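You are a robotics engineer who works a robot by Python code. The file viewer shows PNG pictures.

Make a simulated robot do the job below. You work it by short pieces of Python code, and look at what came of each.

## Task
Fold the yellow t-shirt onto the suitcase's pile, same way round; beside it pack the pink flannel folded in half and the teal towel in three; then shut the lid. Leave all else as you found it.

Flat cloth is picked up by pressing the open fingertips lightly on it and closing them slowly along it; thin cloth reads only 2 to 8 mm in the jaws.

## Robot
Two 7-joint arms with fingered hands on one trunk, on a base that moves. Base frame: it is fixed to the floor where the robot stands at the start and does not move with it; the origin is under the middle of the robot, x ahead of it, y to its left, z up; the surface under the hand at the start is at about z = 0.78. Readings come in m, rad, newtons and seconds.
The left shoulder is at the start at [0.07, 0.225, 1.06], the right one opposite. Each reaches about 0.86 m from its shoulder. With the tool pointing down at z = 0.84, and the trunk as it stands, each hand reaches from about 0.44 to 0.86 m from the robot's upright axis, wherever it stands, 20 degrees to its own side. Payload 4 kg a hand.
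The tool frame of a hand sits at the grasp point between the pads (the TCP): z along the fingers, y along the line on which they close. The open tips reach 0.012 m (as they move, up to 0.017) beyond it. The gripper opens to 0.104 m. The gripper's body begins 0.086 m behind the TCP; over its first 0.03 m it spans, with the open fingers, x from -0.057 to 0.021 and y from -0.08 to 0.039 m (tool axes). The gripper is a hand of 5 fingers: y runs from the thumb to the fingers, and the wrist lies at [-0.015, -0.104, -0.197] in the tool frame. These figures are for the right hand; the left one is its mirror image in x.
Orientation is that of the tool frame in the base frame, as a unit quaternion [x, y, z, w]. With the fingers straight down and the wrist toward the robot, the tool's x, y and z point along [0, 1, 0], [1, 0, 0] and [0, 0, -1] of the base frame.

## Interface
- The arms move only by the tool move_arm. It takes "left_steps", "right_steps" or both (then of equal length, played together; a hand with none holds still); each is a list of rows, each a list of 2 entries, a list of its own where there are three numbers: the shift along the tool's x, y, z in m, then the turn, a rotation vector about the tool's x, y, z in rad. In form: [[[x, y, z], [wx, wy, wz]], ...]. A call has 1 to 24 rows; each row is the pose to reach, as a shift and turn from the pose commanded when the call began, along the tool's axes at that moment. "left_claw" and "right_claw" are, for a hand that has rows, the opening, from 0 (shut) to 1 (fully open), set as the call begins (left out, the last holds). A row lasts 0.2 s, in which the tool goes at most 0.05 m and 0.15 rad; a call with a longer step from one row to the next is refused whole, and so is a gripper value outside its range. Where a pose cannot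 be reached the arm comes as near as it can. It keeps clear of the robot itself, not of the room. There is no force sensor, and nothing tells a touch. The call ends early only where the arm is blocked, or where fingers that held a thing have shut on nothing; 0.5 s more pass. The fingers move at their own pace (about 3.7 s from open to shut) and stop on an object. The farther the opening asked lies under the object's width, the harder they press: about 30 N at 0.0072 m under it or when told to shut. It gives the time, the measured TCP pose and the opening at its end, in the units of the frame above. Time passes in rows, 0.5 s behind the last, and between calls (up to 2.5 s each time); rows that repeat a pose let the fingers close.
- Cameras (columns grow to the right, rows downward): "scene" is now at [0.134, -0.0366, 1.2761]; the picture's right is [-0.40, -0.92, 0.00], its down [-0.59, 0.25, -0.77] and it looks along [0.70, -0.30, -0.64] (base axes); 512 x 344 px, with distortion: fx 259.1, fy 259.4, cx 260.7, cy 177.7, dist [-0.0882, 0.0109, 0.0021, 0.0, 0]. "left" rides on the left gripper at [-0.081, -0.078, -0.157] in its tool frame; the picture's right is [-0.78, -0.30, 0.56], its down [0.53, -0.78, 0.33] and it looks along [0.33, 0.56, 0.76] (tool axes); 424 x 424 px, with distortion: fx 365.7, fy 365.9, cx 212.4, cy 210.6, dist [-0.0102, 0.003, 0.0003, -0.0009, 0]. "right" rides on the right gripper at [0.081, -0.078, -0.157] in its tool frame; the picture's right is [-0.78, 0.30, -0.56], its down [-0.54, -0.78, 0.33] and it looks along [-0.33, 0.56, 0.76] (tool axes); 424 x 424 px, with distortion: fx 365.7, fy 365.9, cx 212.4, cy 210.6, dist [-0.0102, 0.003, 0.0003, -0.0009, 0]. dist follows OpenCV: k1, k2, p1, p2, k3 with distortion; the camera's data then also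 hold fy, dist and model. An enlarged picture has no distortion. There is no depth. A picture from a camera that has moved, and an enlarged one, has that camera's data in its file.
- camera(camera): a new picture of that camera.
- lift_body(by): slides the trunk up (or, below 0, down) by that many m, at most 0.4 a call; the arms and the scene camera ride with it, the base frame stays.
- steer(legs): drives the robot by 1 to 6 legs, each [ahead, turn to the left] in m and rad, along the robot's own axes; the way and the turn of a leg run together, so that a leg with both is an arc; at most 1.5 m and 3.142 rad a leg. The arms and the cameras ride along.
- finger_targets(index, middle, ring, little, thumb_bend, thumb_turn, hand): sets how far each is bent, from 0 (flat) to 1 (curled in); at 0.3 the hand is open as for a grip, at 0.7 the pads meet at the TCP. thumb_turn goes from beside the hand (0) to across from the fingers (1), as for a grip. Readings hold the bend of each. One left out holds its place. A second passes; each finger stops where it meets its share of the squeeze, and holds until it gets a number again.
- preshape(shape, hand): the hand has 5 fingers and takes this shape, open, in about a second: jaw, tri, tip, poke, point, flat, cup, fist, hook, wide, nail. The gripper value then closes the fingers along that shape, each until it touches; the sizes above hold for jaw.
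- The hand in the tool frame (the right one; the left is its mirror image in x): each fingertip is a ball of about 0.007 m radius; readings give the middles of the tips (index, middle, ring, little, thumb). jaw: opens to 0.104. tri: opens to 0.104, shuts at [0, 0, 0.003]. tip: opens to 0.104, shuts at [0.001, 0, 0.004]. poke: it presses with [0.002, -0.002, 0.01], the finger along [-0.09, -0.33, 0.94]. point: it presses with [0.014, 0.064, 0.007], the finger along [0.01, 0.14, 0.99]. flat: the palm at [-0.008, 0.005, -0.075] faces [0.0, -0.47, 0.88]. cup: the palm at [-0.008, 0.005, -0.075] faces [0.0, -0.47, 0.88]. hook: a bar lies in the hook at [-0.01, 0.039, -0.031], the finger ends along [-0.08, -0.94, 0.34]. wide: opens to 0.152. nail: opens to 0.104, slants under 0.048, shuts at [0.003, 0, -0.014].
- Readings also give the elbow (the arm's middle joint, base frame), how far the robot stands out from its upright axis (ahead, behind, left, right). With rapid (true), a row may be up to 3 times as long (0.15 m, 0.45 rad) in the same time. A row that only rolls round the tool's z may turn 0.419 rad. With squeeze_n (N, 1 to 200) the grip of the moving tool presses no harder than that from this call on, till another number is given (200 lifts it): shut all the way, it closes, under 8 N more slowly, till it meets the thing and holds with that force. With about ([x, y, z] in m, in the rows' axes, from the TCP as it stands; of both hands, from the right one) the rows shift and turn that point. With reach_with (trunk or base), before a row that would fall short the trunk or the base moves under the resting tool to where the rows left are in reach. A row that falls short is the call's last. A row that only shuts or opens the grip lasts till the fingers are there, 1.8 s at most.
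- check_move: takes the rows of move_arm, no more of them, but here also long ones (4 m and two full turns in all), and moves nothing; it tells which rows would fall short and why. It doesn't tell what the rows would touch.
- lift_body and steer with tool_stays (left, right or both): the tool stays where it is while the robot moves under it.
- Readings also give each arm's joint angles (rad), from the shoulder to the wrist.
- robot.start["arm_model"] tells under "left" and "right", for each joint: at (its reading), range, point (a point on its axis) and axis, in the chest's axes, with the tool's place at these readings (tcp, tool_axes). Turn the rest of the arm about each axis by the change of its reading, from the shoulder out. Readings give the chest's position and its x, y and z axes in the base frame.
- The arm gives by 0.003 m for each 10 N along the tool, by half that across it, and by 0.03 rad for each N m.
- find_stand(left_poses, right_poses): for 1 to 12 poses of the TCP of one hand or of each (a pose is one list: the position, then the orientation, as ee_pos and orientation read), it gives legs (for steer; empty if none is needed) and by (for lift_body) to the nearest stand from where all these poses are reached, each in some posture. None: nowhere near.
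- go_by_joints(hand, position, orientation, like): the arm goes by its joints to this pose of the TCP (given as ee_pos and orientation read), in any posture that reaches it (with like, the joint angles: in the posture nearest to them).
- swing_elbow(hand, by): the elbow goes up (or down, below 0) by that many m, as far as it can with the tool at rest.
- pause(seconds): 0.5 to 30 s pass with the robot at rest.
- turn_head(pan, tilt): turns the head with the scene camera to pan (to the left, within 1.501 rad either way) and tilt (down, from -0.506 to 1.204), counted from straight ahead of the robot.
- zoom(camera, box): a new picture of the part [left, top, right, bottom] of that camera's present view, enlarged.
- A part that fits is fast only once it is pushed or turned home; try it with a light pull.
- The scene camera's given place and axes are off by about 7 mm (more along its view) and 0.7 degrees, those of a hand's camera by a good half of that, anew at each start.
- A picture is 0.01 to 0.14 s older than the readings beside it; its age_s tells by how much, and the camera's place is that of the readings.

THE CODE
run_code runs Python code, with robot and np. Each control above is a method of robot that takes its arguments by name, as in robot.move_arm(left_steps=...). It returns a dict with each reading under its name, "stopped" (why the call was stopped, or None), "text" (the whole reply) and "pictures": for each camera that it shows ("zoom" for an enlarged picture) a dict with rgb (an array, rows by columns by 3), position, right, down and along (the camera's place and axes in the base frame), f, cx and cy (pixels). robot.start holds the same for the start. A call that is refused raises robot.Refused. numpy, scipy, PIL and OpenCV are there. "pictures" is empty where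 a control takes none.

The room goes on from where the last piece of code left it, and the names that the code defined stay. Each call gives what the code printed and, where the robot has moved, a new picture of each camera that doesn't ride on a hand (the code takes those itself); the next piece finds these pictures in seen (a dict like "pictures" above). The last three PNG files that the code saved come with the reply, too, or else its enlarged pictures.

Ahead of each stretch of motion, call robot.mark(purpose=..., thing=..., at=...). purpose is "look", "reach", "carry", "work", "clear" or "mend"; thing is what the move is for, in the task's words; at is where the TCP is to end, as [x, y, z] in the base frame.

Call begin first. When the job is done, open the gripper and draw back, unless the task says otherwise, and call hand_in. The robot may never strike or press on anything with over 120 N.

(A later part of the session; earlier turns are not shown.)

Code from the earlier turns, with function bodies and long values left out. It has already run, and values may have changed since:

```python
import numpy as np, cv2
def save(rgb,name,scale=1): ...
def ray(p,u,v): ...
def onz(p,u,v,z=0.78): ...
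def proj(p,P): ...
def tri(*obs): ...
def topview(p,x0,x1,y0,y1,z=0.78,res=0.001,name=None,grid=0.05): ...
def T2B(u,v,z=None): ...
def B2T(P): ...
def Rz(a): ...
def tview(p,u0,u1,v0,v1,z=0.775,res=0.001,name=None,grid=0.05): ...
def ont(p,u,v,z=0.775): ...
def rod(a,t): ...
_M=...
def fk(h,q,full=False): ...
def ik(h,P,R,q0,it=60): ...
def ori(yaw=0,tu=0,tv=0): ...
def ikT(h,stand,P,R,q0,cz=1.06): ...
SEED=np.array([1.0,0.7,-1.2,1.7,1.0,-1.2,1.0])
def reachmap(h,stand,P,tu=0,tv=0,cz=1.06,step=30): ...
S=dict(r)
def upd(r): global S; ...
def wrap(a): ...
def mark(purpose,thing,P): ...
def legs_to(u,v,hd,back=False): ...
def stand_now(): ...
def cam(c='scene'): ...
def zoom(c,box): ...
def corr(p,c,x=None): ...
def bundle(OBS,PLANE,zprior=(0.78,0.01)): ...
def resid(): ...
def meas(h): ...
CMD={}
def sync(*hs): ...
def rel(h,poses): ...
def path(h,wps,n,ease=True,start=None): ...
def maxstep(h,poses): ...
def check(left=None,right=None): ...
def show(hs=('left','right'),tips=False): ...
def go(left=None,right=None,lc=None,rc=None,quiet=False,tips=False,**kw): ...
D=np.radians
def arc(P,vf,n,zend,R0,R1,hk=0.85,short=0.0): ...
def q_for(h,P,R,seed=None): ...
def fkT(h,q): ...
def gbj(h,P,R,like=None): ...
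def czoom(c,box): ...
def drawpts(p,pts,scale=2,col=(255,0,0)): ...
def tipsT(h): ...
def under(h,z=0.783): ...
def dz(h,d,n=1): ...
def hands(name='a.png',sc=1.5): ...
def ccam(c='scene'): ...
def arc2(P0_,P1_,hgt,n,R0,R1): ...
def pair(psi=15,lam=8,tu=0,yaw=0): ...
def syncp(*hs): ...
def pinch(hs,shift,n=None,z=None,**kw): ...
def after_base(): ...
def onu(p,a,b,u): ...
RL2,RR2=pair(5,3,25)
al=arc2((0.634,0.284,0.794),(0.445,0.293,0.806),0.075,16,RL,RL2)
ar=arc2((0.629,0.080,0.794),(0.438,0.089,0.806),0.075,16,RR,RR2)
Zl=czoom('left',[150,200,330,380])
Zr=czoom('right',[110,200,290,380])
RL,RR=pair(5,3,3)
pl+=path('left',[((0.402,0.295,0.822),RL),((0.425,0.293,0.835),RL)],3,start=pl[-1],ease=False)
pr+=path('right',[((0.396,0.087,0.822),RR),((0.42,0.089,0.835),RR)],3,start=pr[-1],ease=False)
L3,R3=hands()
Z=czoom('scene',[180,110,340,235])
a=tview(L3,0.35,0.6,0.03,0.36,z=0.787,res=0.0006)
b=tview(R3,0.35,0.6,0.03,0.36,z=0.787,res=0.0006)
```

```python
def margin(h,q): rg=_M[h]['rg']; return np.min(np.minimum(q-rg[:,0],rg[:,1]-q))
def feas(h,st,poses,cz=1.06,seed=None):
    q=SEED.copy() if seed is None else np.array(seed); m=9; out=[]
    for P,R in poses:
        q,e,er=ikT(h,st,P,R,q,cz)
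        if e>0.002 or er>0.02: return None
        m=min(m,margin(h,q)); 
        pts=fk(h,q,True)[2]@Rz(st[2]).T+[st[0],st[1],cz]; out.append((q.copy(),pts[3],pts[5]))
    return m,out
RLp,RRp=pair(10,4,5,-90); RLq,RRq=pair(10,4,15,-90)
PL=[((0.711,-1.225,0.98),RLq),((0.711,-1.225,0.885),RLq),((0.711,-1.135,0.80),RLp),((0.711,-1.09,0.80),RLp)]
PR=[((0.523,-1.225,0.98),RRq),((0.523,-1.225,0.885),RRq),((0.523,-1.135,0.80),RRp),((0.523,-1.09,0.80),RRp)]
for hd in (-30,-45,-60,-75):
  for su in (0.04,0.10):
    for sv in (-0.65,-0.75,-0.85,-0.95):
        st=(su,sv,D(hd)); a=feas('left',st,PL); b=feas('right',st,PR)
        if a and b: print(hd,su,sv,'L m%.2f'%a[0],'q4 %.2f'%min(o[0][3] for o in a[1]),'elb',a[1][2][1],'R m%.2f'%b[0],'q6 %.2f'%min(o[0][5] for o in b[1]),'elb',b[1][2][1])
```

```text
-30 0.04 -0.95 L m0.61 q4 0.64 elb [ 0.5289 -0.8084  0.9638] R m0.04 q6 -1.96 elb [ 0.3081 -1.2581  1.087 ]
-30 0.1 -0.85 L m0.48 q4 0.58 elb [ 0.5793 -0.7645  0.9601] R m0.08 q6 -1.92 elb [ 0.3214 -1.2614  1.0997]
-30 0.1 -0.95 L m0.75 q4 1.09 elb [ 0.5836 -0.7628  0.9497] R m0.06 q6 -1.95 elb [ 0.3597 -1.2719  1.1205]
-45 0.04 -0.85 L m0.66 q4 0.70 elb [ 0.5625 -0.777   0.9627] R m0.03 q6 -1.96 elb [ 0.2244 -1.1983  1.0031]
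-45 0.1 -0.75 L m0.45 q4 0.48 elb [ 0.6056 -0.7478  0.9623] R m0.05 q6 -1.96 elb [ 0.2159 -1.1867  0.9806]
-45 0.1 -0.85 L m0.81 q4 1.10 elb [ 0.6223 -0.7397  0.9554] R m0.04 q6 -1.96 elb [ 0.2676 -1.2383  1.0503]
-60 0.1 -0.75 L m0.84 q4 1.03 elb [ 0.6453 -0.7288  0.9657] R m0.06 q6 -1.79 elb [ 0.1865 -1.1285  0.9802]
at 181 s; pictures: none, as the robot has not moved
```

```python
def pair2(psl,psr,lam=0,tu=0,yaw=0):
    return Rz(D(yaw))@ori(D(-psl),D(tu),D(-lam)), Rz(D(yaw))@ori(D(psr),D(tu),D(lam))
for psr in (20,30):
  RLp,RRp=pair2(0,psr,3,3,-90); RLq,RRq=pair2(0,psr,3,15,-90)
  PL=[((0.711,-1.225,0.98),RLq),((0.711,-1.225,0.885),RLq),((0.711,-1.135,0.80),RLp),((0.711,-1.09,0.80),RLp)]
  PR=[((0.523,-1.225,0.98),RRq),((0.523,-1.225,0.885),RRq),((0.523,-1.135,0.80),RRp),((0.523,-1.09,0.80),RRp)]
  for hd in (-35,-45,-55):
    for su in (0.06,0.10):
      for sv in (-0.75,-0.8,-0.85,-0.9):
        st=(su,sv,D(hd)); a=feas('left',st,PL); b=feas('right',st,PR)
        if a and b: print(psr,hd,su,sv,'L m%.2f'%a[0],'q4 %.2f'%min(o[0][3] for o in a[1]),'elb',a[1][2][1],'R m%.2f'%b[0],'q6 %.2f'%min(o[0][5] for o in b[1]),'elb',b[1][2][1])
```

```text
20 -35 0.06 -0.85 L m0.64 q4 0.68 elb [ 0.5572 -0.7675  0.9659] R m0.04 q6 -1.96 elb [ 0.2593 -1.2618  1.0347]
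20 -35 0.06 -0.9 L m0.82 q4 0.94 elb [ 0.5616 -0.7651  0.9606] R m0.08 q6 -1.93 elb [ 0.2833 -1.2732  1.0663]
20 -35 0.1 -0.8 L m0.53 q4 0.66 elb [ 0.5895 -0.7476  0.9652] R m0.04 q6 -1.96 elb [ 0.257  -1.2609  1.0285]
20 -35 0.1 -0.85 L m0.72 q4 0.96 elb [ 0.5987 -0.7435  0.9585] R m0.06 q6 -1.95 elb [ 0.2887 -1.2779  1.0637]
20 -35 0.1 -0.9 L m0.86 q4 1.17 elb [ 0.6002 -0.7431  0.9566] R m0.07 q6 -1.94 elb [ 0.3148 -1.287   1.0861]
20 -45 0.06 -0.75 L m0.09 q4 0.13 elb [ 0.5607 -0.7649  0.968 ] R m0.20 q6 -1.81 elb [ 0.1869 -1.1734  0.9758]
20 -45 0.06 -0.8 L m0.72 q4 0.76 elb [ 0.5791 -0.7534  0.9655] R m0.10 q6 -1.90 elb [ 0.2044 -1.2034  0.9779]
20 -45 0.06 -0.85 L m0.85 q4 1.01 elb [ 0.5847 -0.7504  0.9635] R m0.07 q6 -1.93 elb [ 0.2261 -1.2321  1.0045]
20 -45 0.06 -0.9 L m0.84 q4 1.19 elb [ 0.5833 -0.7509  0.9665] R m0.03 q6 -1.95 elb [ 0.2466 -1.2514  1.0268]
20 -45 0.1 -0.75 L m0.68 q4 0.72 elb [ 0.6099 -0.7376  0.9649] R m0.12 q6 -1.89 elb [ 0.2011 -1.1979  0.9733]
20 -45 0.1 -0.8 L m0.87 q4 1.01 elb [ 0.621  -0.7333  0.9608] R m0.05 q6 -1.96 elb [ 0.2246 -1.2309  0.9898]
20 -45 0.1 -0.85 L m0.88 q4 1.22 elb [ 0.6243 -0.7319  0.9621] R m0.05 q6 -1.95 elb [ 0.2528 -1.257   1.0289]
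20 -45 0.1 -0.9 L m0.88 q4 1.38 elb [ 0.621  -0.7327  0.9683] R m0.08 q6 -1.92 elb [ 0.2783 -1.2709  1.0615]
20 -55 0.06 -0.75 L m0.77 q4 0.80 elb [ 0.5952 -0.7444  0.9683] R m0.11 q6 -1.68 elb [ 0.1695 -1.1331  0.9816]
20 -55 0.06 -0.8 L m0.87 q4 1.05 elb [ 0.6024 -0.7406  0.9702] R m0.03 q6 -1.77 elb [ 0.1828 -1.1657  0.984 ]
20 -55 0.1 -0.75 L m0.91 q4 1.04 elb [ 0.6377 -0.7267  0.966 ] R m0.23 q6 -1.77 elb [ 0.1816 -1.1626  0.9759]
20 -55 0.1 -0.8 L m0.90 q4 1.25 elb [ 0.643  -0.7246  0.9714] R m0.14 q6 -1.87 elb [ 0.1988 -1.1948  0.978 ]
20 -55 0.1 -0.85 L m0.85 q4 1.42 elb [ 0.6416 -0.7245  0.9833] R m0.04 q6 -1.95 elb [ 0.2182 -1.2229  0.9852]
30 -35 0.06 -0.85 L m0.64 q4 0.68 elb [ 0.5572 -0.7675  0.9659] R m0.05 q6 -1.96 elb [ 0.2438 -1.2759  1.0025]
30 -35 0.06 -0.9 L m0.82 q4 0.94 elb [ 0.5616 -0.7651  0.9606] R m0.05 q6 -1.96 elb [ 0.271  -1.2935  1.0333]
30 -35 0.1 -0.8 L m0.53 q4 0.66 elb [ 0.5895 -0.7476  0.9652] R m0.04 q6 -1.97 elb [ 0.2371 -1.2702  0.988 ]
30 -35 0.1 -0.85 L m0.72 q4 0.96 elb [ 0.5987 -0.7435  0.9585] R m0.06 q6 -1.95 elb [ 0.2728 -1.295   1.032 ]
30 -35 0.1 -0.9 L m0.86 q4 1.17 elb [ 0.6002 -0.7431  0.9566] R m0.06 q6 -1.95 elb [ 0.3035 -1.3073  1.0617]
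30 -45 0.06 -0.75 L m0.09 q4 0.13 elb [ 0.5607 -0.7649  0.968 ] R m0.28 q6 -1.73 elb [ 0.1732 -1.1863  0.9724]
30 -45 0.06 -0.8 L m0.72 q4 0.76 elb [ 0.5791 -0.7534  0.9655] R m0.19 q6 -1.82 elb [ 0.192  -1.2179  0.9763]
30 -45 0.06 -0.85 L m0.85 q4 1.01 elb [ 0.5847 -0.7504  0.9635] R m0.11 q6 -1.90 elb [ 0.2119 -1.2439  0.9795]
30 -45 0.06 -0.9 L m0.84 q4 1.19 elb [ 0.5833 -0.7509  0.9665] R m0.08 q6 -1.93 elb [ 0.2347 -1.2676  1.0043]
30 -45 0.1 -0.75 L m0.68 q4 0.72 elb [ 0.6099 -0.7376  0.9649] R m0.21 q6 -1.80 elb [ 0.1865 -1.2091  0.9707]
30 -45 0.1 -0.8 L m0.87 q4 1.01 elb [ 0.621  -0.7333  0.9608] R m0.11 q6 -1.89 elb [ 0.2095 -1.2408  0.9747]
30 -45 0.1 -0.85 L m0.88 q4 1.22 elb [ 0.6243 -0.7319  0.9621] R m0.05 q6 -1.96 elb [ 0.2356 -1.2689  0.9902]
30 -45 0.1 -0.9 L m0.88 q4 1.38 elb [ 0.621  -0.7327  0.9683] R m0.07 q6 -1.94 elb [ 0.2653 -1.2898  1.0313]
30 -55 0.06 -0.75 L m0.77 q4 0.80 elb [ 0.5952 -0.7444  0.9683] R m0.17 q6 -1.60 elb [ 0.156  -1.1483  0.9788]
30 -55 0.06 -0.8 L m0.87 q4 1.05 elb [ 0.6024 -0.7406  0.9702] R m0.09 q6 -1.69 elb [ 0.1704 -1.1816  0.9803]
30 -55 0.1 -0.75 L m0.91 q4 1.04 elb [ 0.6377 -0.7267  0.966 ] R m0.28 q6 -1.68 elb [ 0.1675 -1.175   0.9735]
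30 -55 0.1 -0.8 L m0.90 q4 1.25 elb [ 0.643  -0.7246  0.9714] R m0.20 q6 -1.78 elb [ 0.1858 -1.2084  0.9762]
30 -55 0.1 -0.85 L m0.85 q4 1.42 elb [ 0.6416 -0.7245  0.9833] R m0.09 q6 -1.86 elb [ 0.2064 -1.2375  0.9826]
at 181 s; pictures: none, as the robot has not moved
```

```python
syncp()
RL,RR=pair2(0,25,2,2)
a=np.array([0.429,0.286,0.7905]);b=np.array([0.416,0.099,0.7905])
mark('reach','pink flannel',a)
pl=path('left',[(a+[0,0,0.015],RL),(a,RL)],6);pr=path('right',[(b+[0,0,0.015],RR),(b,RR)],6)
c=check(pl,pr)
go(pl,pr,tips=True)
La,Ra=hands('b.png')
```

```text
every row is in reach
left fingertips at the last pose, as now bent (base frame): [[0.501, 0.185, 0.787], [0.504, 0.202, 0.787], [0.508, 0.218, 0.79], [0.512, 0.233, 0.802], [0.45, 0.201, 0.786]]
right fingertips at the last pose, as now bent (base frame): [[0.451, 0.028, 0.787], [0.455, 0.012, 0.788], [0.459, -0.005, 0.79], [0.465, -0.019, 0.803], [0.401, 0.01, 0.786]]
left at [0.4295 0.2852 0.7947] err mm [ 0.5 -0.8  4.2] rot [ 0.004 -0.009 -0.001] open 0.0386 q [1.395, 0.717, -1.628, 2.182, 0.672, -1.431, 1.555] elb [0.268  0.6119 1.01  ]
   tips [[-0.0058, 0.0255, 0.0043], [0.0106, 0.0261, 0.0036], [0.0269, 0.0273, 0.0004], [-0.0004, -0.0268, 0.003]] z [0.7847 0.7849 0.7877 0.7996 0.7835]
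right at [0.4159 0.0993 0.7943] err mm [-0.1  0.3  3.8] rot [ 0.007 -0.011  0.002] open 0.0397 q [1.854, 0.707, -2.159, 2.204, 0.717, -0.862, 1.471] elb [ 0.2672 -0.2416  1.119 ]
   tips [[0.006, 0.0268, 0.0033], [-0.0106, 0.0258, 0.0028], [-0.0278, 0.0269, 0.0003], [-0.0001, -0.0267, 0.0032]] z [0.7857 0.7858 0.7881 0.7999 0.7825]
at 183 s; pictures: scene, b.png
```

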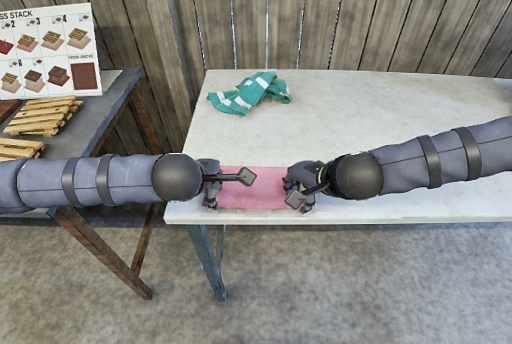

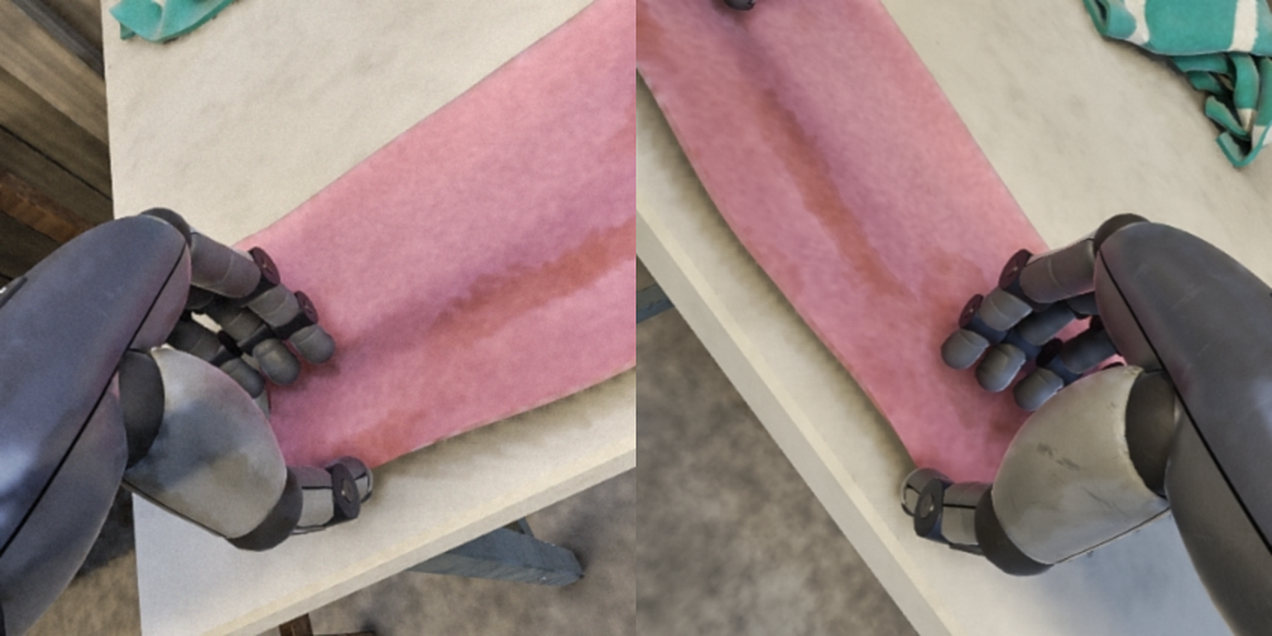

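```python
RL,RR=pair2(0,25,2,4)
go(path('left',[(a+[0,0,0.0005],RL)],1),path('right',[(b+[0,0,0.0005],RR)],1),quiet=True)
mark('work','pink flannel',a)
pinch(('left','right'),0.015)
La,Ra=hands('a.png')
A=meas('left')[0];B=meas('right')[0]
mark('carry','pink flannel',(0.51,A[1],0.90))
RL,RR=pair2(0,25,2,8)
pl=path('left',[(A+[0.005,0,0.03],RL),(A+[0.05,0,0.085],RL)],6);pr=path('right',[(B+[0.005,0,0.03],RR),(B+[0.05,0,0.085],RR)],6)
go(pl,pr,tips=True)
L3,R3=hands('b.png')
Z=czoom('scene',[180,90,340,235]); save(Z['rgb'],'c.png',2)
```

```text
left at [0.4449 0.2849 0.796 ] err mm [ 0.9 -1.1  5. ] rot [-0.    -0.008  0.   ] open 0.0 q [1.391, 0.712, -1.625, 2.149, 0.641, -1.408, 1.541] elb [0.2682 0.6109 1.009 ]
   tips [[-0.0063, 0.0061, 0.0052], [0.0096, 0.0083, 0.0037], [0.0268, 0.0003, 0.0004], [-0.0003, -0.0127, 0.0041]] z [0.7845 0.7856 0.7877 0.7994 0.7839]
right at [0.4303 0.1062 0.7957] err mm [0.8 0.9 4.7] rot [ 0.005 -0.011  0.001] open 0.0001 q [1.833, 0.681, -2.138, 2.171, 0.686, -0.876, 1.482] elb [ 0.2737 -0.2342  1.116 ]
   tips [[0.0073, 0.008, 0.0046], [-0.0113, 0.0072, 0.004], [-0.0277, 0.0021, 0.0002], [0.0023, -0.0091, 0.0035]] z [0.7849 0.7853 0.7886 0.801  0.7844]
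left at [0.4956 0.2847 0.8807] err mm [ 0.6 -0.2 -0.3] rot [ 0.003 -0.     0.   ] open 0.0 q [1.543, 0.686, -1.522, 2.042, 0.799, -1.419, 1.41] elb [0.2778 0.6037 1.05  ]
   tips [[-0.0062, 0.0087, 0.0053], [0.0096, 0.0083, 0.0037], [0.0273, 0.0008, 0.0002], [0.0006, -0.0105, 0.0039]] z [0.8699 0.8709 0.8727 0.8844 0.8684]
right at [0.4805 0.1059 0.8804] err mm [ 0.1 -0.3 -0.3] rot [ 0.006 -0.     0.005] open 0.0 q [2.047, 0.663, -2.122, 2.066, 0.962, -0.796, 1.297] elb [ 0.2578 -0.2302  1.171 ]
   tips [[0.0079, 0.0088, 0.0042], [-0.0113, 0.0072, 0.004], [-0.0279, 0.0022, 0.0004], [0.0015, -0.0076, 0.003]] z [0.8703 0.8707 0.8739 0.8868 0.8693]
at 188 s; pictures: scene, a.png, b.png, c.png
```

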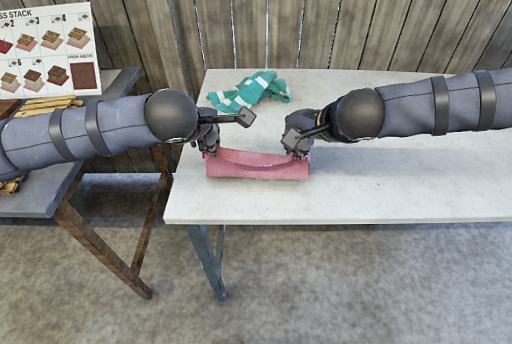

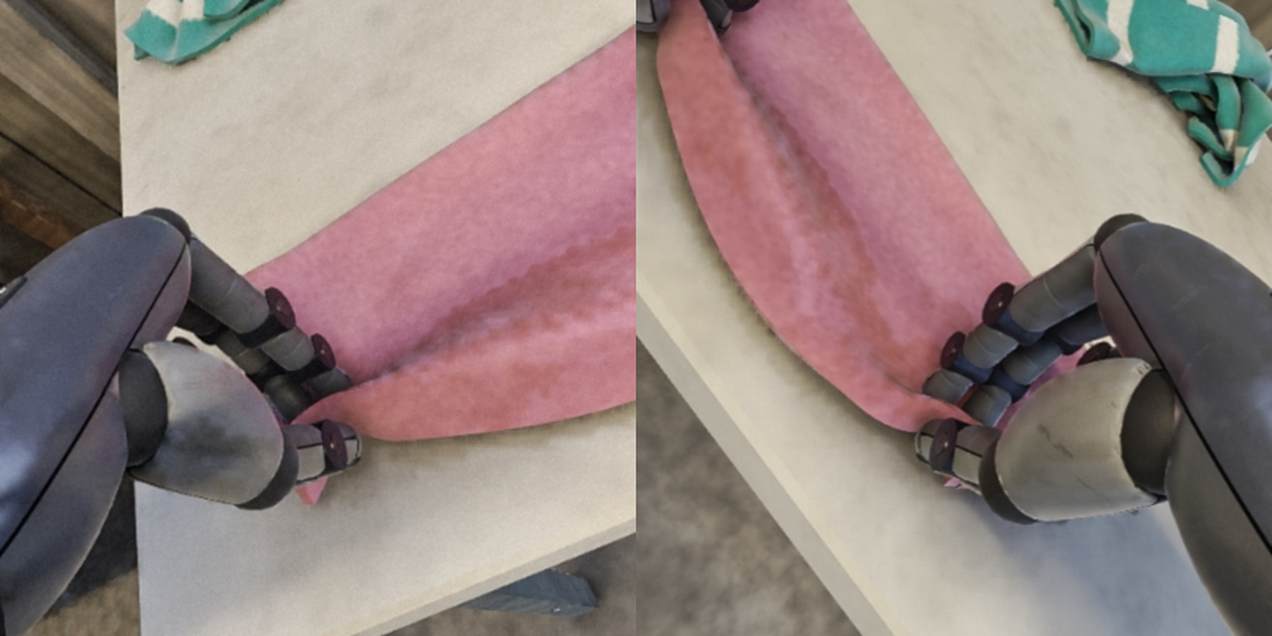

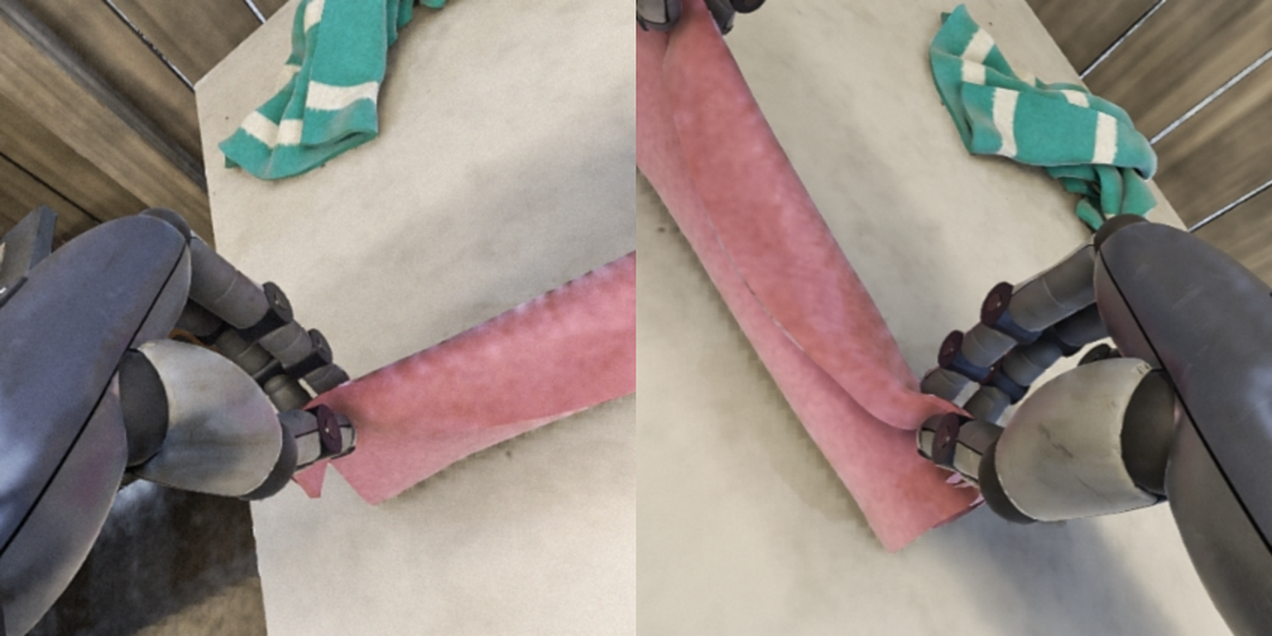

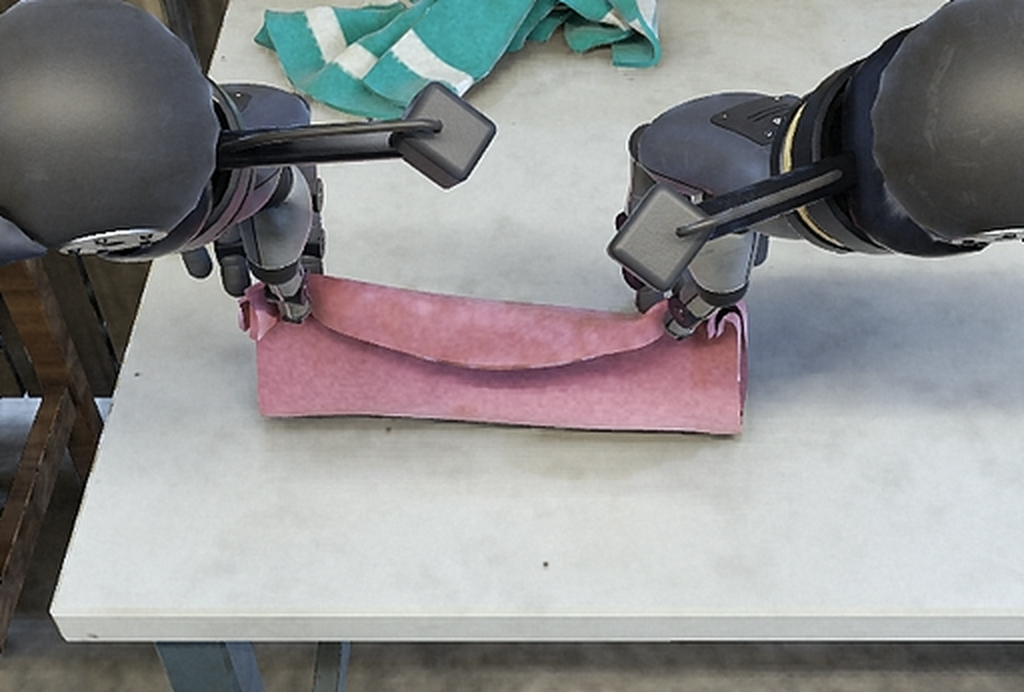

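```python
A=CMD['left'][0];B=CMD['right'][0]
mark('carry','pink flannel',(0.711,-1.225,0.97))
go(path('left',[(A+[0.03,0,0.09],RL)],4),path('right',[(B+[0.03,0,0.09],RR)],4),quiet=True)
GAP=CMD['left'][0]-CMD['right'][0]; print(GAP)
lg=legs_to(0.085,-0.79,D(-50)); print(lg)
r=upd(robot.steer(legs=lg)); sync(); print(stand_now(),CMD['left'][0],CMD['right'][0],S['left_opening'],S['right_opening'])
```

```text
[0.0146 0.1787 0.0003]
[[0, -1.4281656931151032], [0.9847564536604005, 0], [0, 0.5520917060135528]]
(0.07251660617852072, -0.7780750553952679, -0.8900389536725954) [ 0.5161 -1.1701  0.9702] [ 0.3681 -1.2698  0.9705] 0.0 0.0
at 199 s; pictures: scene
```

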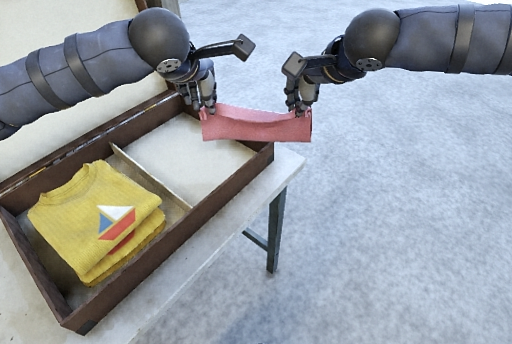

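```python
Pq=corr(seen['scene'],'scene')
save(drawpts(Pq,[(0.4303,-1.2787,0.849),(0.4357,-0.7427,0.849),(0.802,-1.2849,0.849),(0.7888,-1.279,0.784),(0.794,-1.03,0.826),(0.4339,-0.7415,0.78)],2),'a.png')
def place_path(uL,uR,W,psl=0,psr=25,lam=2,n=10,start=(None,None),ease=True,dv=0.0):
    return (path('left',[((uL,v,z_),pair2(psl,psr,lam,t,-90+4)[0]) for v,z_,t in W],n,start=start[0],ease=ease),
            path('right',[((uR,v+dv,z_),pair2(psl,psr,lam,t,-90+4)[1]) for v,z_,t in W],n,start=start[1],ease=ease))
pl,pr=place_path(0.707,0.528,[(-1.228,0.955,12),(-1.228,0.885,12)],n=13)
pl2,pr2=place_path(0.707,0.528,[(-1.19,0.868,10),(-1.148,0.838,5),(-1.15,0.81,2)],n=8,start=(pl[-1],pr[-1]))
pl3,pr3=place_path(0.707,0.528,[(-1.10,0.808,0)],n=3,start=(pl2[-1],pr2[-1]))
print(maxstep('left',pl),maxstep('right',pr))
print([round(float(np.linalg.norm(x[0]-y[0])),3) for x,y in zip(pl,pr)])
c=check(pl+pl2+pl3,pr+pr2+pr3)
```

```text
(np.float64(0.030221785349415404), np.float64(0.07788579890604591)) (np.float64(0.02501993755335252), np.float64(0.07808404713915468))
[0.175, 0.173, 0.171, 0.171, 0.172, 0.174, 0.177, 0.178, 0.179, 0.179, 0.179, 0.179, 0.179]
every row is in reach
left fingertips at the last pose, as now bent (base frame): [[0.472, -1.227, 0.802], [0.491, -1.224, 0.804], [0.506, -1.219, 0.806], [0.521, -1.224, 0.819], [0.475, -1.208, 0.804]]
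right fingertips at the last pose, as now bent (base frame): [[0.314, -1.188, 0.803], [0.298, -1.193, 0.803], [0.278, -1.192, 0.806], [0.265, -1.197, 0.819], [0.302, -1.176, 0.806]]
at 199 s; pictures: scene, a.png
```

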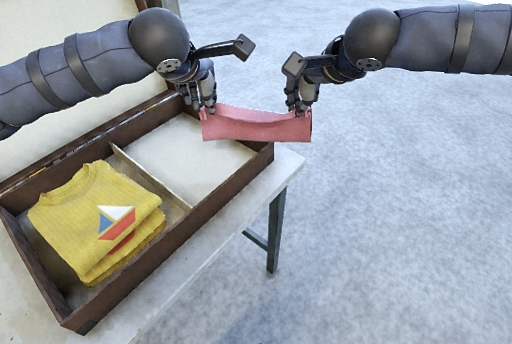

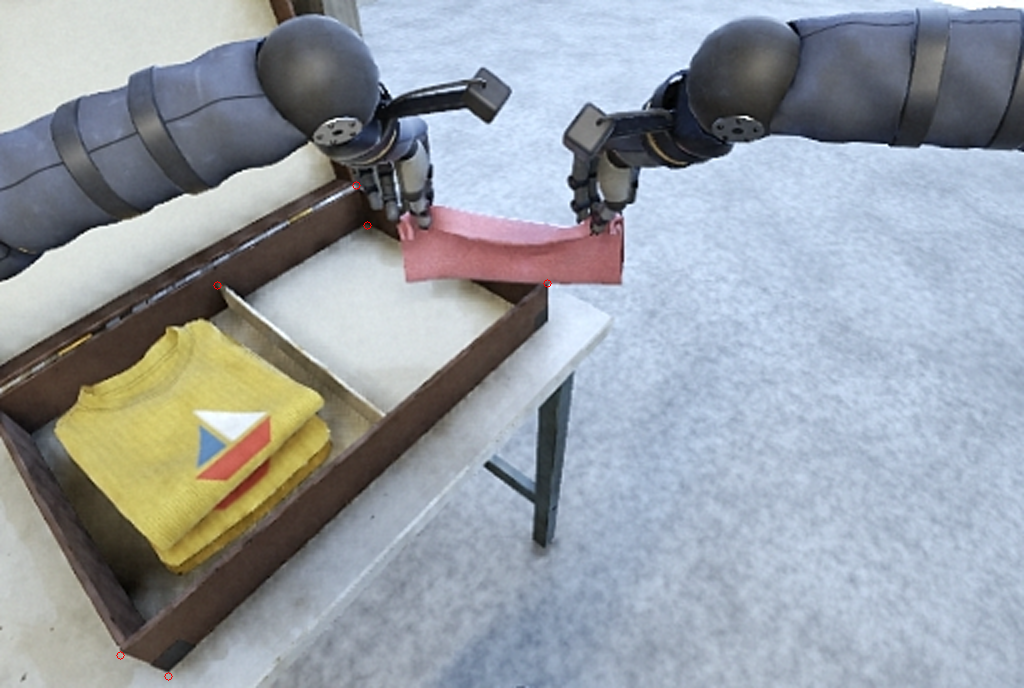

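```python
mark('carry','pink flannel',(0.707,-1.15,0.81))
go(pl,pr)
La,Ra=hands('b.png')
Z=czoom('scene',[90,60,300,240]); save(Z['rgb'],'c.png',2)
```

```text
left at [ 0.7072 -1.2285  0.8851] err mm [ 0.2 -0.5  0.1] rot [-0.004 -0.    -0.001] open 0.0 q [1.415, 0.613, -1.243, 1.007, 1.614, -0.883, -0.326] elb [ 0.6019 -0.7981  1.02  ]
right at [ 0.5282 -1.2288  0.8848] err mm [ 0.2 -0.8 -0.2] rot [-0.002 -0.005  0.003] open 0.0 q [1.778, -0.028, -1.852, 1.326, 0.976, -1.386, 1.634] elb [ 0.1664 -1.2077  1.1201]
at 203 s; pictures: scene, b.png, c.png
```

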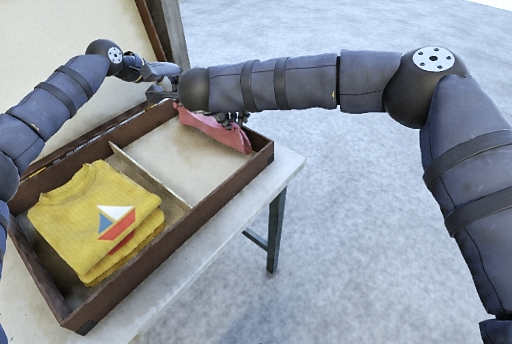

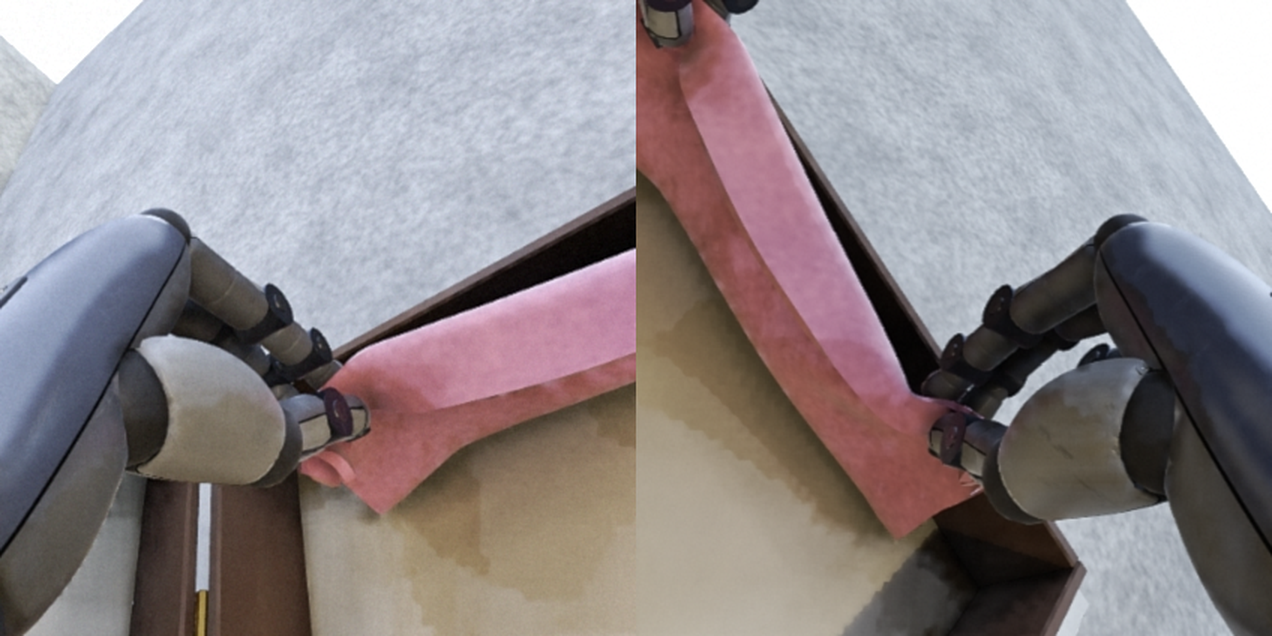

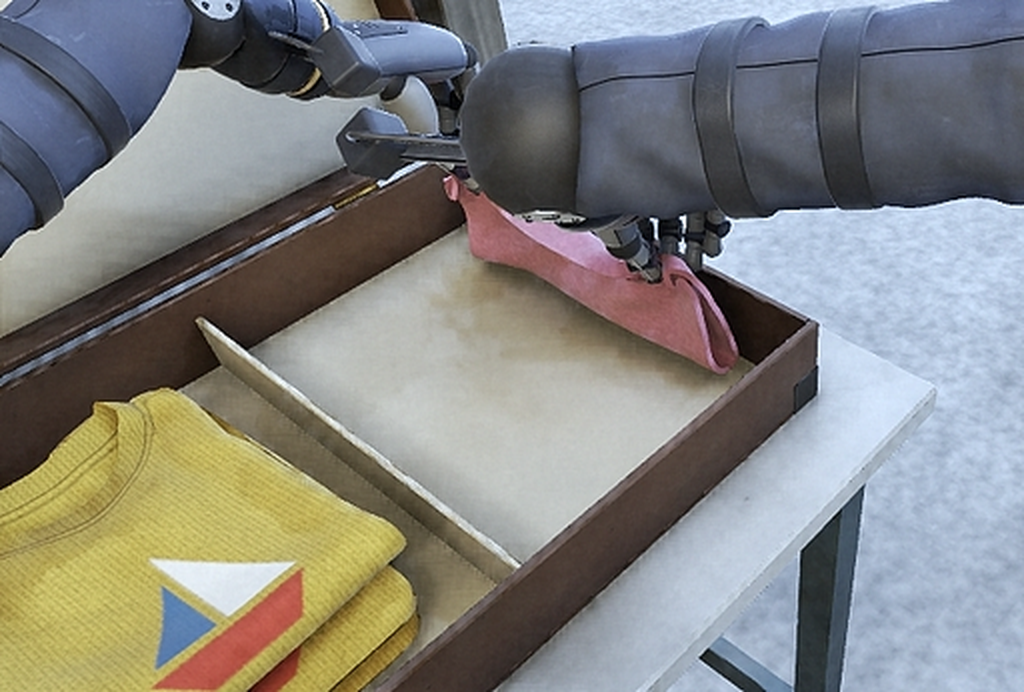

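```python
pl2,pr2=place_path(0.707,0.528,[(-1.222,0.871,12),(-1.19,0.860,9),(-1.15,0.838,4),(-1.156,0.806,2)],n=11)
go(pl2,pr2,tips=True)
La,Ra=hands('b.png')
Z=czoom('scene',[90,60,300,240]); save(Z['rgb'],'c.png',2)
```

```text
left at [ 0.7067 -1.1562  0.8087] err mm [-0.3 -0.2  2.7] rot [-0.007 -0.     0.   ] open 0.0 q [1.316, 0.744, -1.293, 1.15, 1.574, -0.929, -0.29] elb [ 0.6102 -0.7526  0.999 ]
   tips [[-0.0058, 0.0113, 0.0056], [0.0124, 0.0042, 0.0032], [0.0269, -0.001, 0.0009], [-0.0067, -0.007, 0.003]] z [0.7968 0.7982 0.7998 0.8121 0.7986]
right at [ 0.528  -1.1555  0.8082] err mm [0.  0.5 2.2] rot [ 0.    -0.002  0.001] open 0.0 q [1.452, -0.063, -1.609, 1.339, 0.768, -1.518, 1.627] elb [ 0.1784 -1.2013  1.019 ]
   tips [[0.0066, 0.0079, 0.0048], [-0.0094, 0.0088, 0.0048], [-0.0279, 0.0022, 0.0004], [-0.0015, -0.0064, 0.0021]] z [0.7969 0.7966 0.8004 0.8127 0.7988]
at 205 s; pictures: scene, b.png, c.png
```

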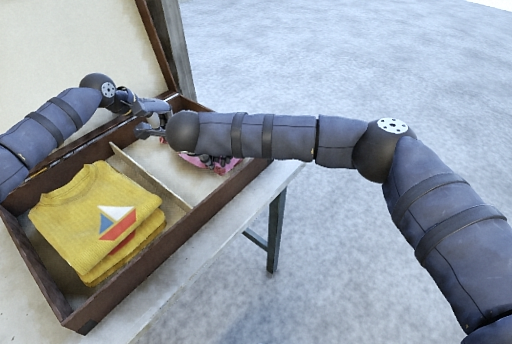

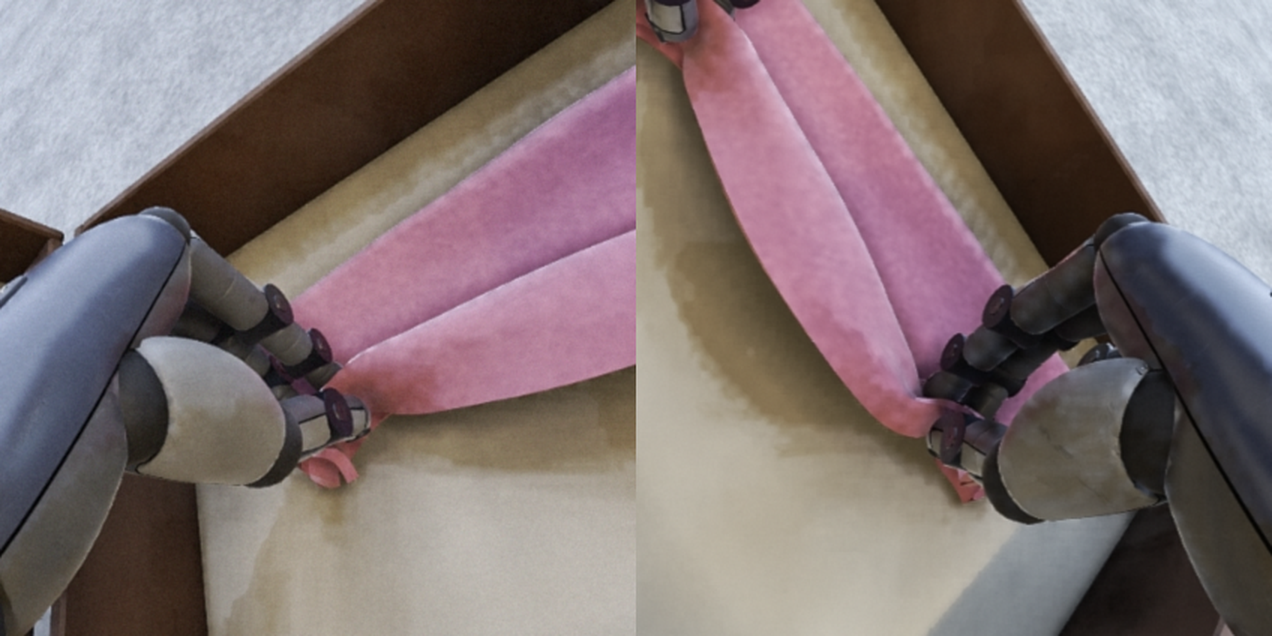

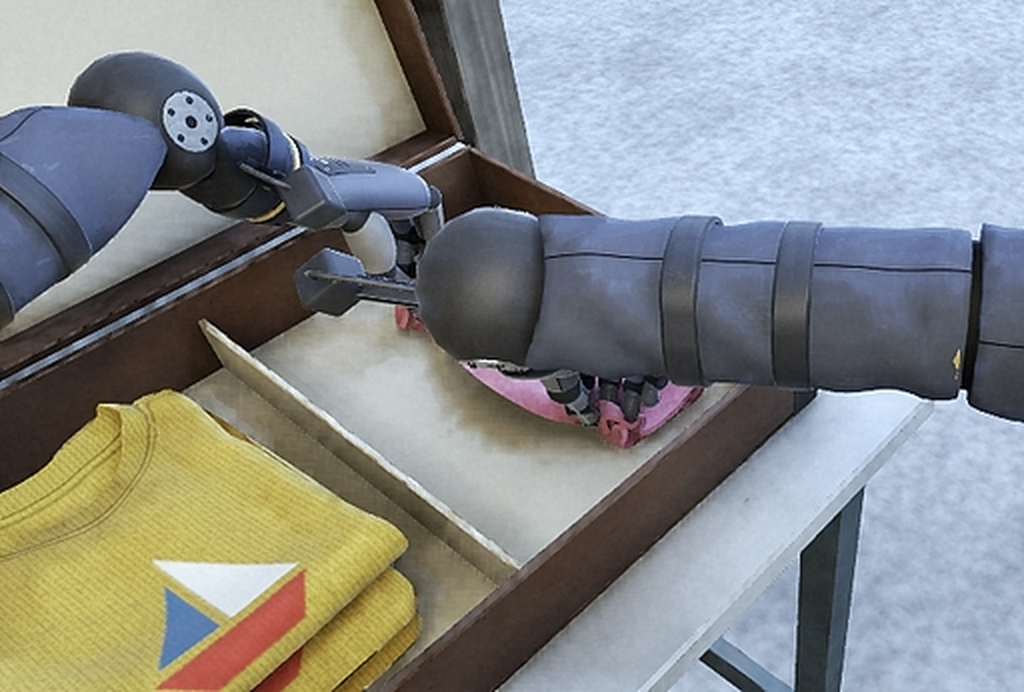

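```python
mark('clear','pink flannel',(0.66,-1.10,0.96))
pl,pr=place_path(0.707,0.528,[(-1.15,0.812,2),(-1.115,0.813,0)],n=7,ease=False)
pl2=path('left',[((0.705,-1.115,0.86),pl[-1][1]),((0.64,-1.08,0.97),ori(D(-70),0,0))],8,start=pl[-1])
pr2=path('right',[((0.53,-1.115,0.86),pr[-1][1]),((0.43,-1.19,0.97),ori(D(-40),0,0))],8,start=pr[-1])
c=check(pl+pl2,pr+pr2)
go(pl+pl2,pr+pr2,lc=0.03,rc=0.03)
La,Ra=hands('b.png')
Z=czoom('scene',[90,60,300,240]); save(Z['rgb'],'c.png',2)
a=tview(La,0.42,0.82,-1.3,-1.0,z=0.795,res=0.0006);b=tview(Ra,0.42,0.82,-1.3,-1.0,z=0.795,res=0.0006); save(np.hstack([a,b]),'top1.png')
```

```text
every row is in reach
left fingertips at the last pose, as now bent (base frame): [[0.413, -1.196, 0.964], [0.431, -1.186, 0.967], [0.444, -1.179, 0.969], [0.459, -1.18, 0.982], [0.409, -1.178, 0.966]]
right fingertips at the last pose, as now bent (base frame): [[0.201, -1.253, 0.966], [0.189, -1.264, 0.965], [0.17, -1.27, 0.969], [0.16, -1.28, 0.982], [0.186, -1.247, 0.968]]
left at [ 0.641  -1.0798  0.9703] err mm [1.  0.2 0.3] rot [-0.002 -0.001 -0.003] open 0.0294 q [1.632, 0.981, -1.312, 1.719, 1.391, -1.278, 0.421] elb [ 0.6213 -0.68    1.074 ]
right at [ 0.4303 -1.1903  0.9705] err mm [ 0.3 -0.3  0.5] rot [ 0.003 -0.001  0.   ] open 0.0312 q [1.691, 0.33, -1.372, 1.738, 1.121, -1.55, 1.183] elb [ 0.0718 -1.2754  1.099 ]
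at 209 s; pictures: scene, b.png, c.png, top1.png
```

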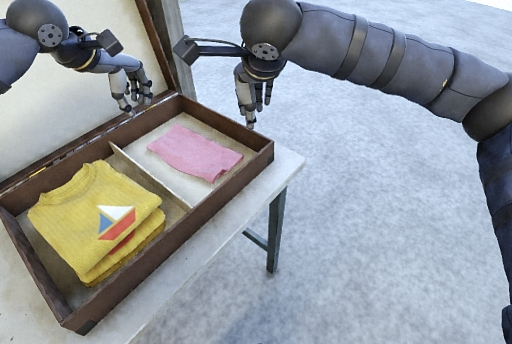

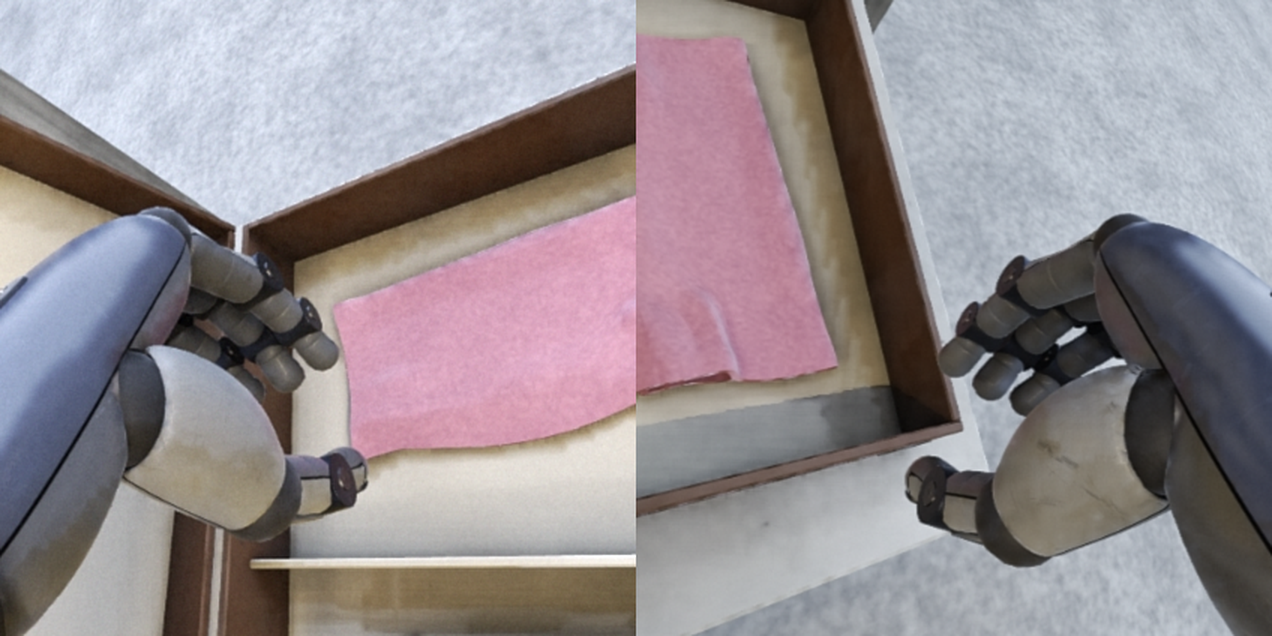

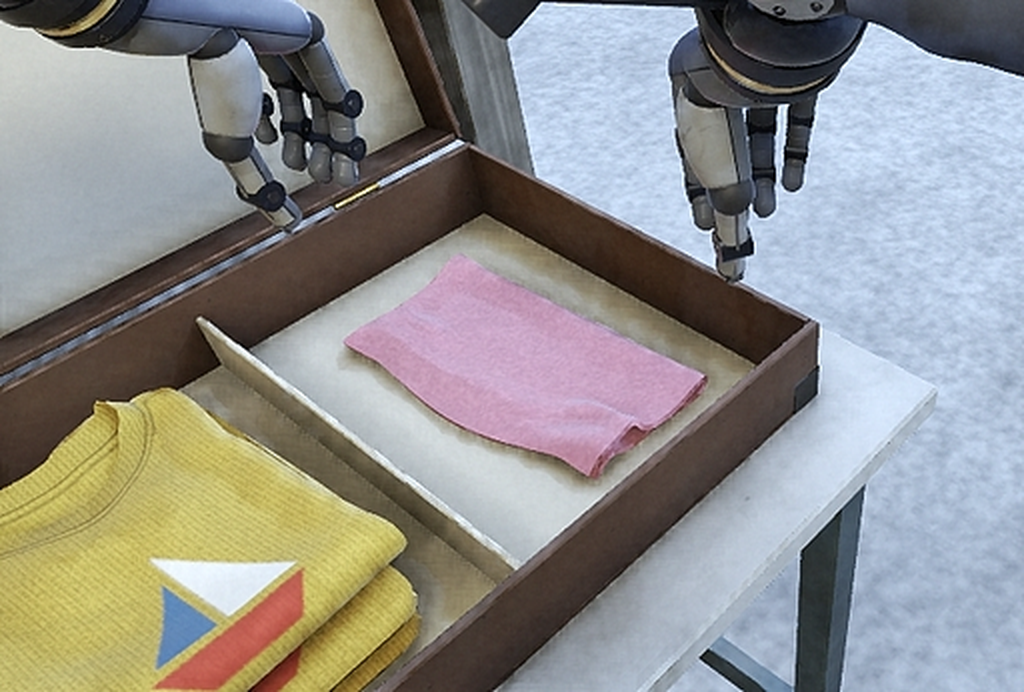

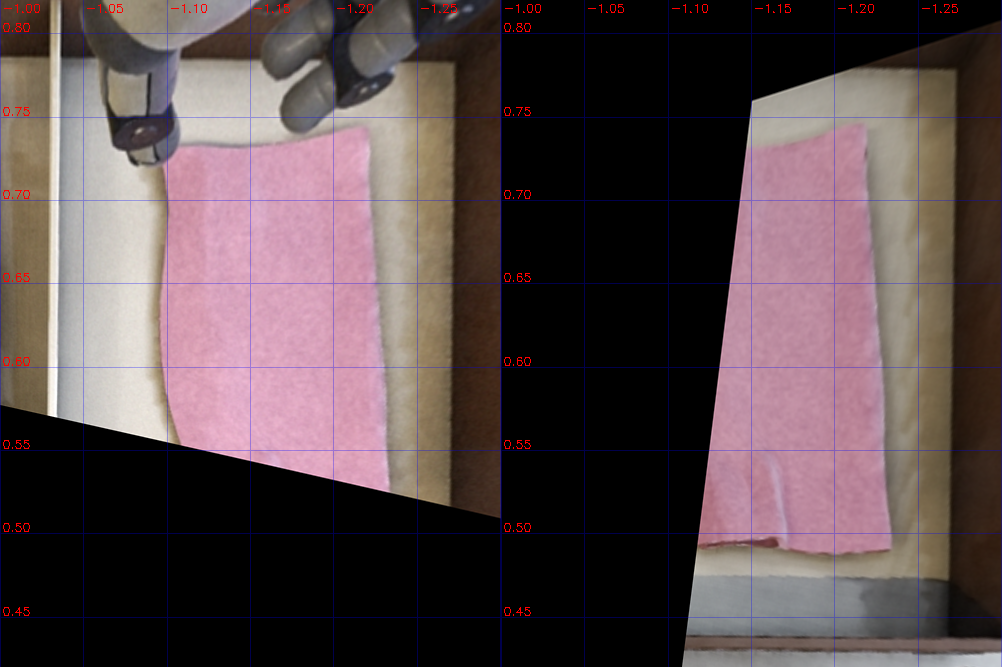

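```python
Z=czoom('scene',[190,135,260,190]); save(Z['rgb'],'c.png',1.6)
Zr=czoom('right',[0,150,160,310]); save(Zr['rgb'],'b.png',1.3)
```

```text
at 209 s; pictures: c.png, b.png
```

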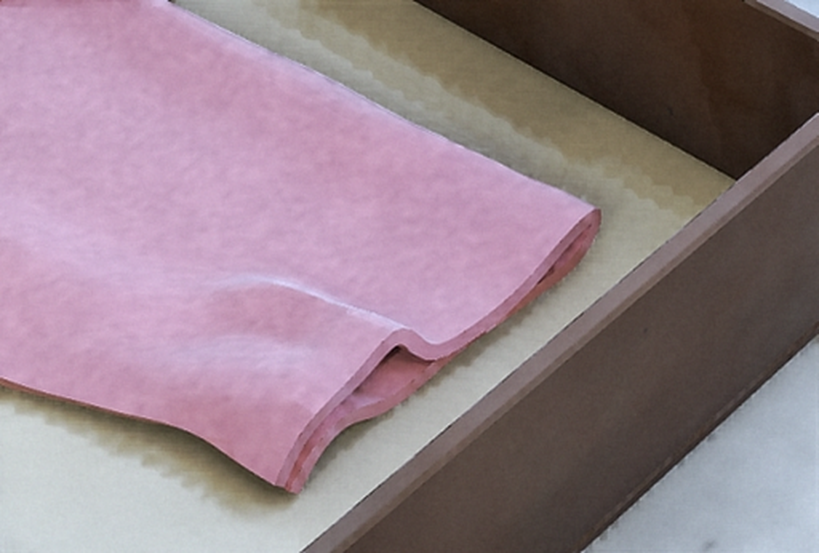

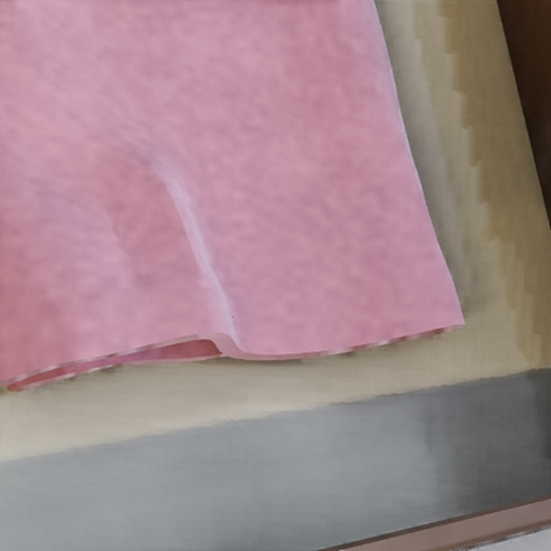

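```python
syncp()
mark('mend','pink flannel',(0.515,-1.095,0.81))
Rr=ori(D(-62))
pr=path('right',[((0.515,-1.172,0.86),Rr),((0.513,-1.172,0.818),Rr),((0.513,-1.160,0.8105),Rr)],8)
pr+=path('right',[((0.513,-1.098,0.8095),Rr)],6,start=pr[-1],ease=False)
pr+=path('right',[((0.513,-1.10,0.86),Rr),((0.33,-1.23,0.97),ori(D(-40)))],9,start=pr[-1])
c=check(right=pr)
if 'every row is in reach' in c['text']:
    go(right=pr)
    Z=czoom('scene',[130,110,270,200]); save(Z['rgb'],'c.png',2)
```

```text
every row is in reach
right fingertips at the last pose, as now bent (base frame): [[0.103, -1.284, 0.966], [0.09, -1.295, 0.966], [0.078, -1.305, 0.969], [0.066, -1.316, 0.981], [0.07, -1.253, 0.967]]
right at [ 0.3292 -1.2293  0.9693] err mm [-0.8  0.7 -0.7] rot [0.004 0.    0.002] open 0.0312 q [1.682, 0.661, -1.337, 2.018, 1.194, -1.539, 1.136] elb [-0.0342 -1.3016  1.092 ]
at 214 s; pictures: scene, c.png
```

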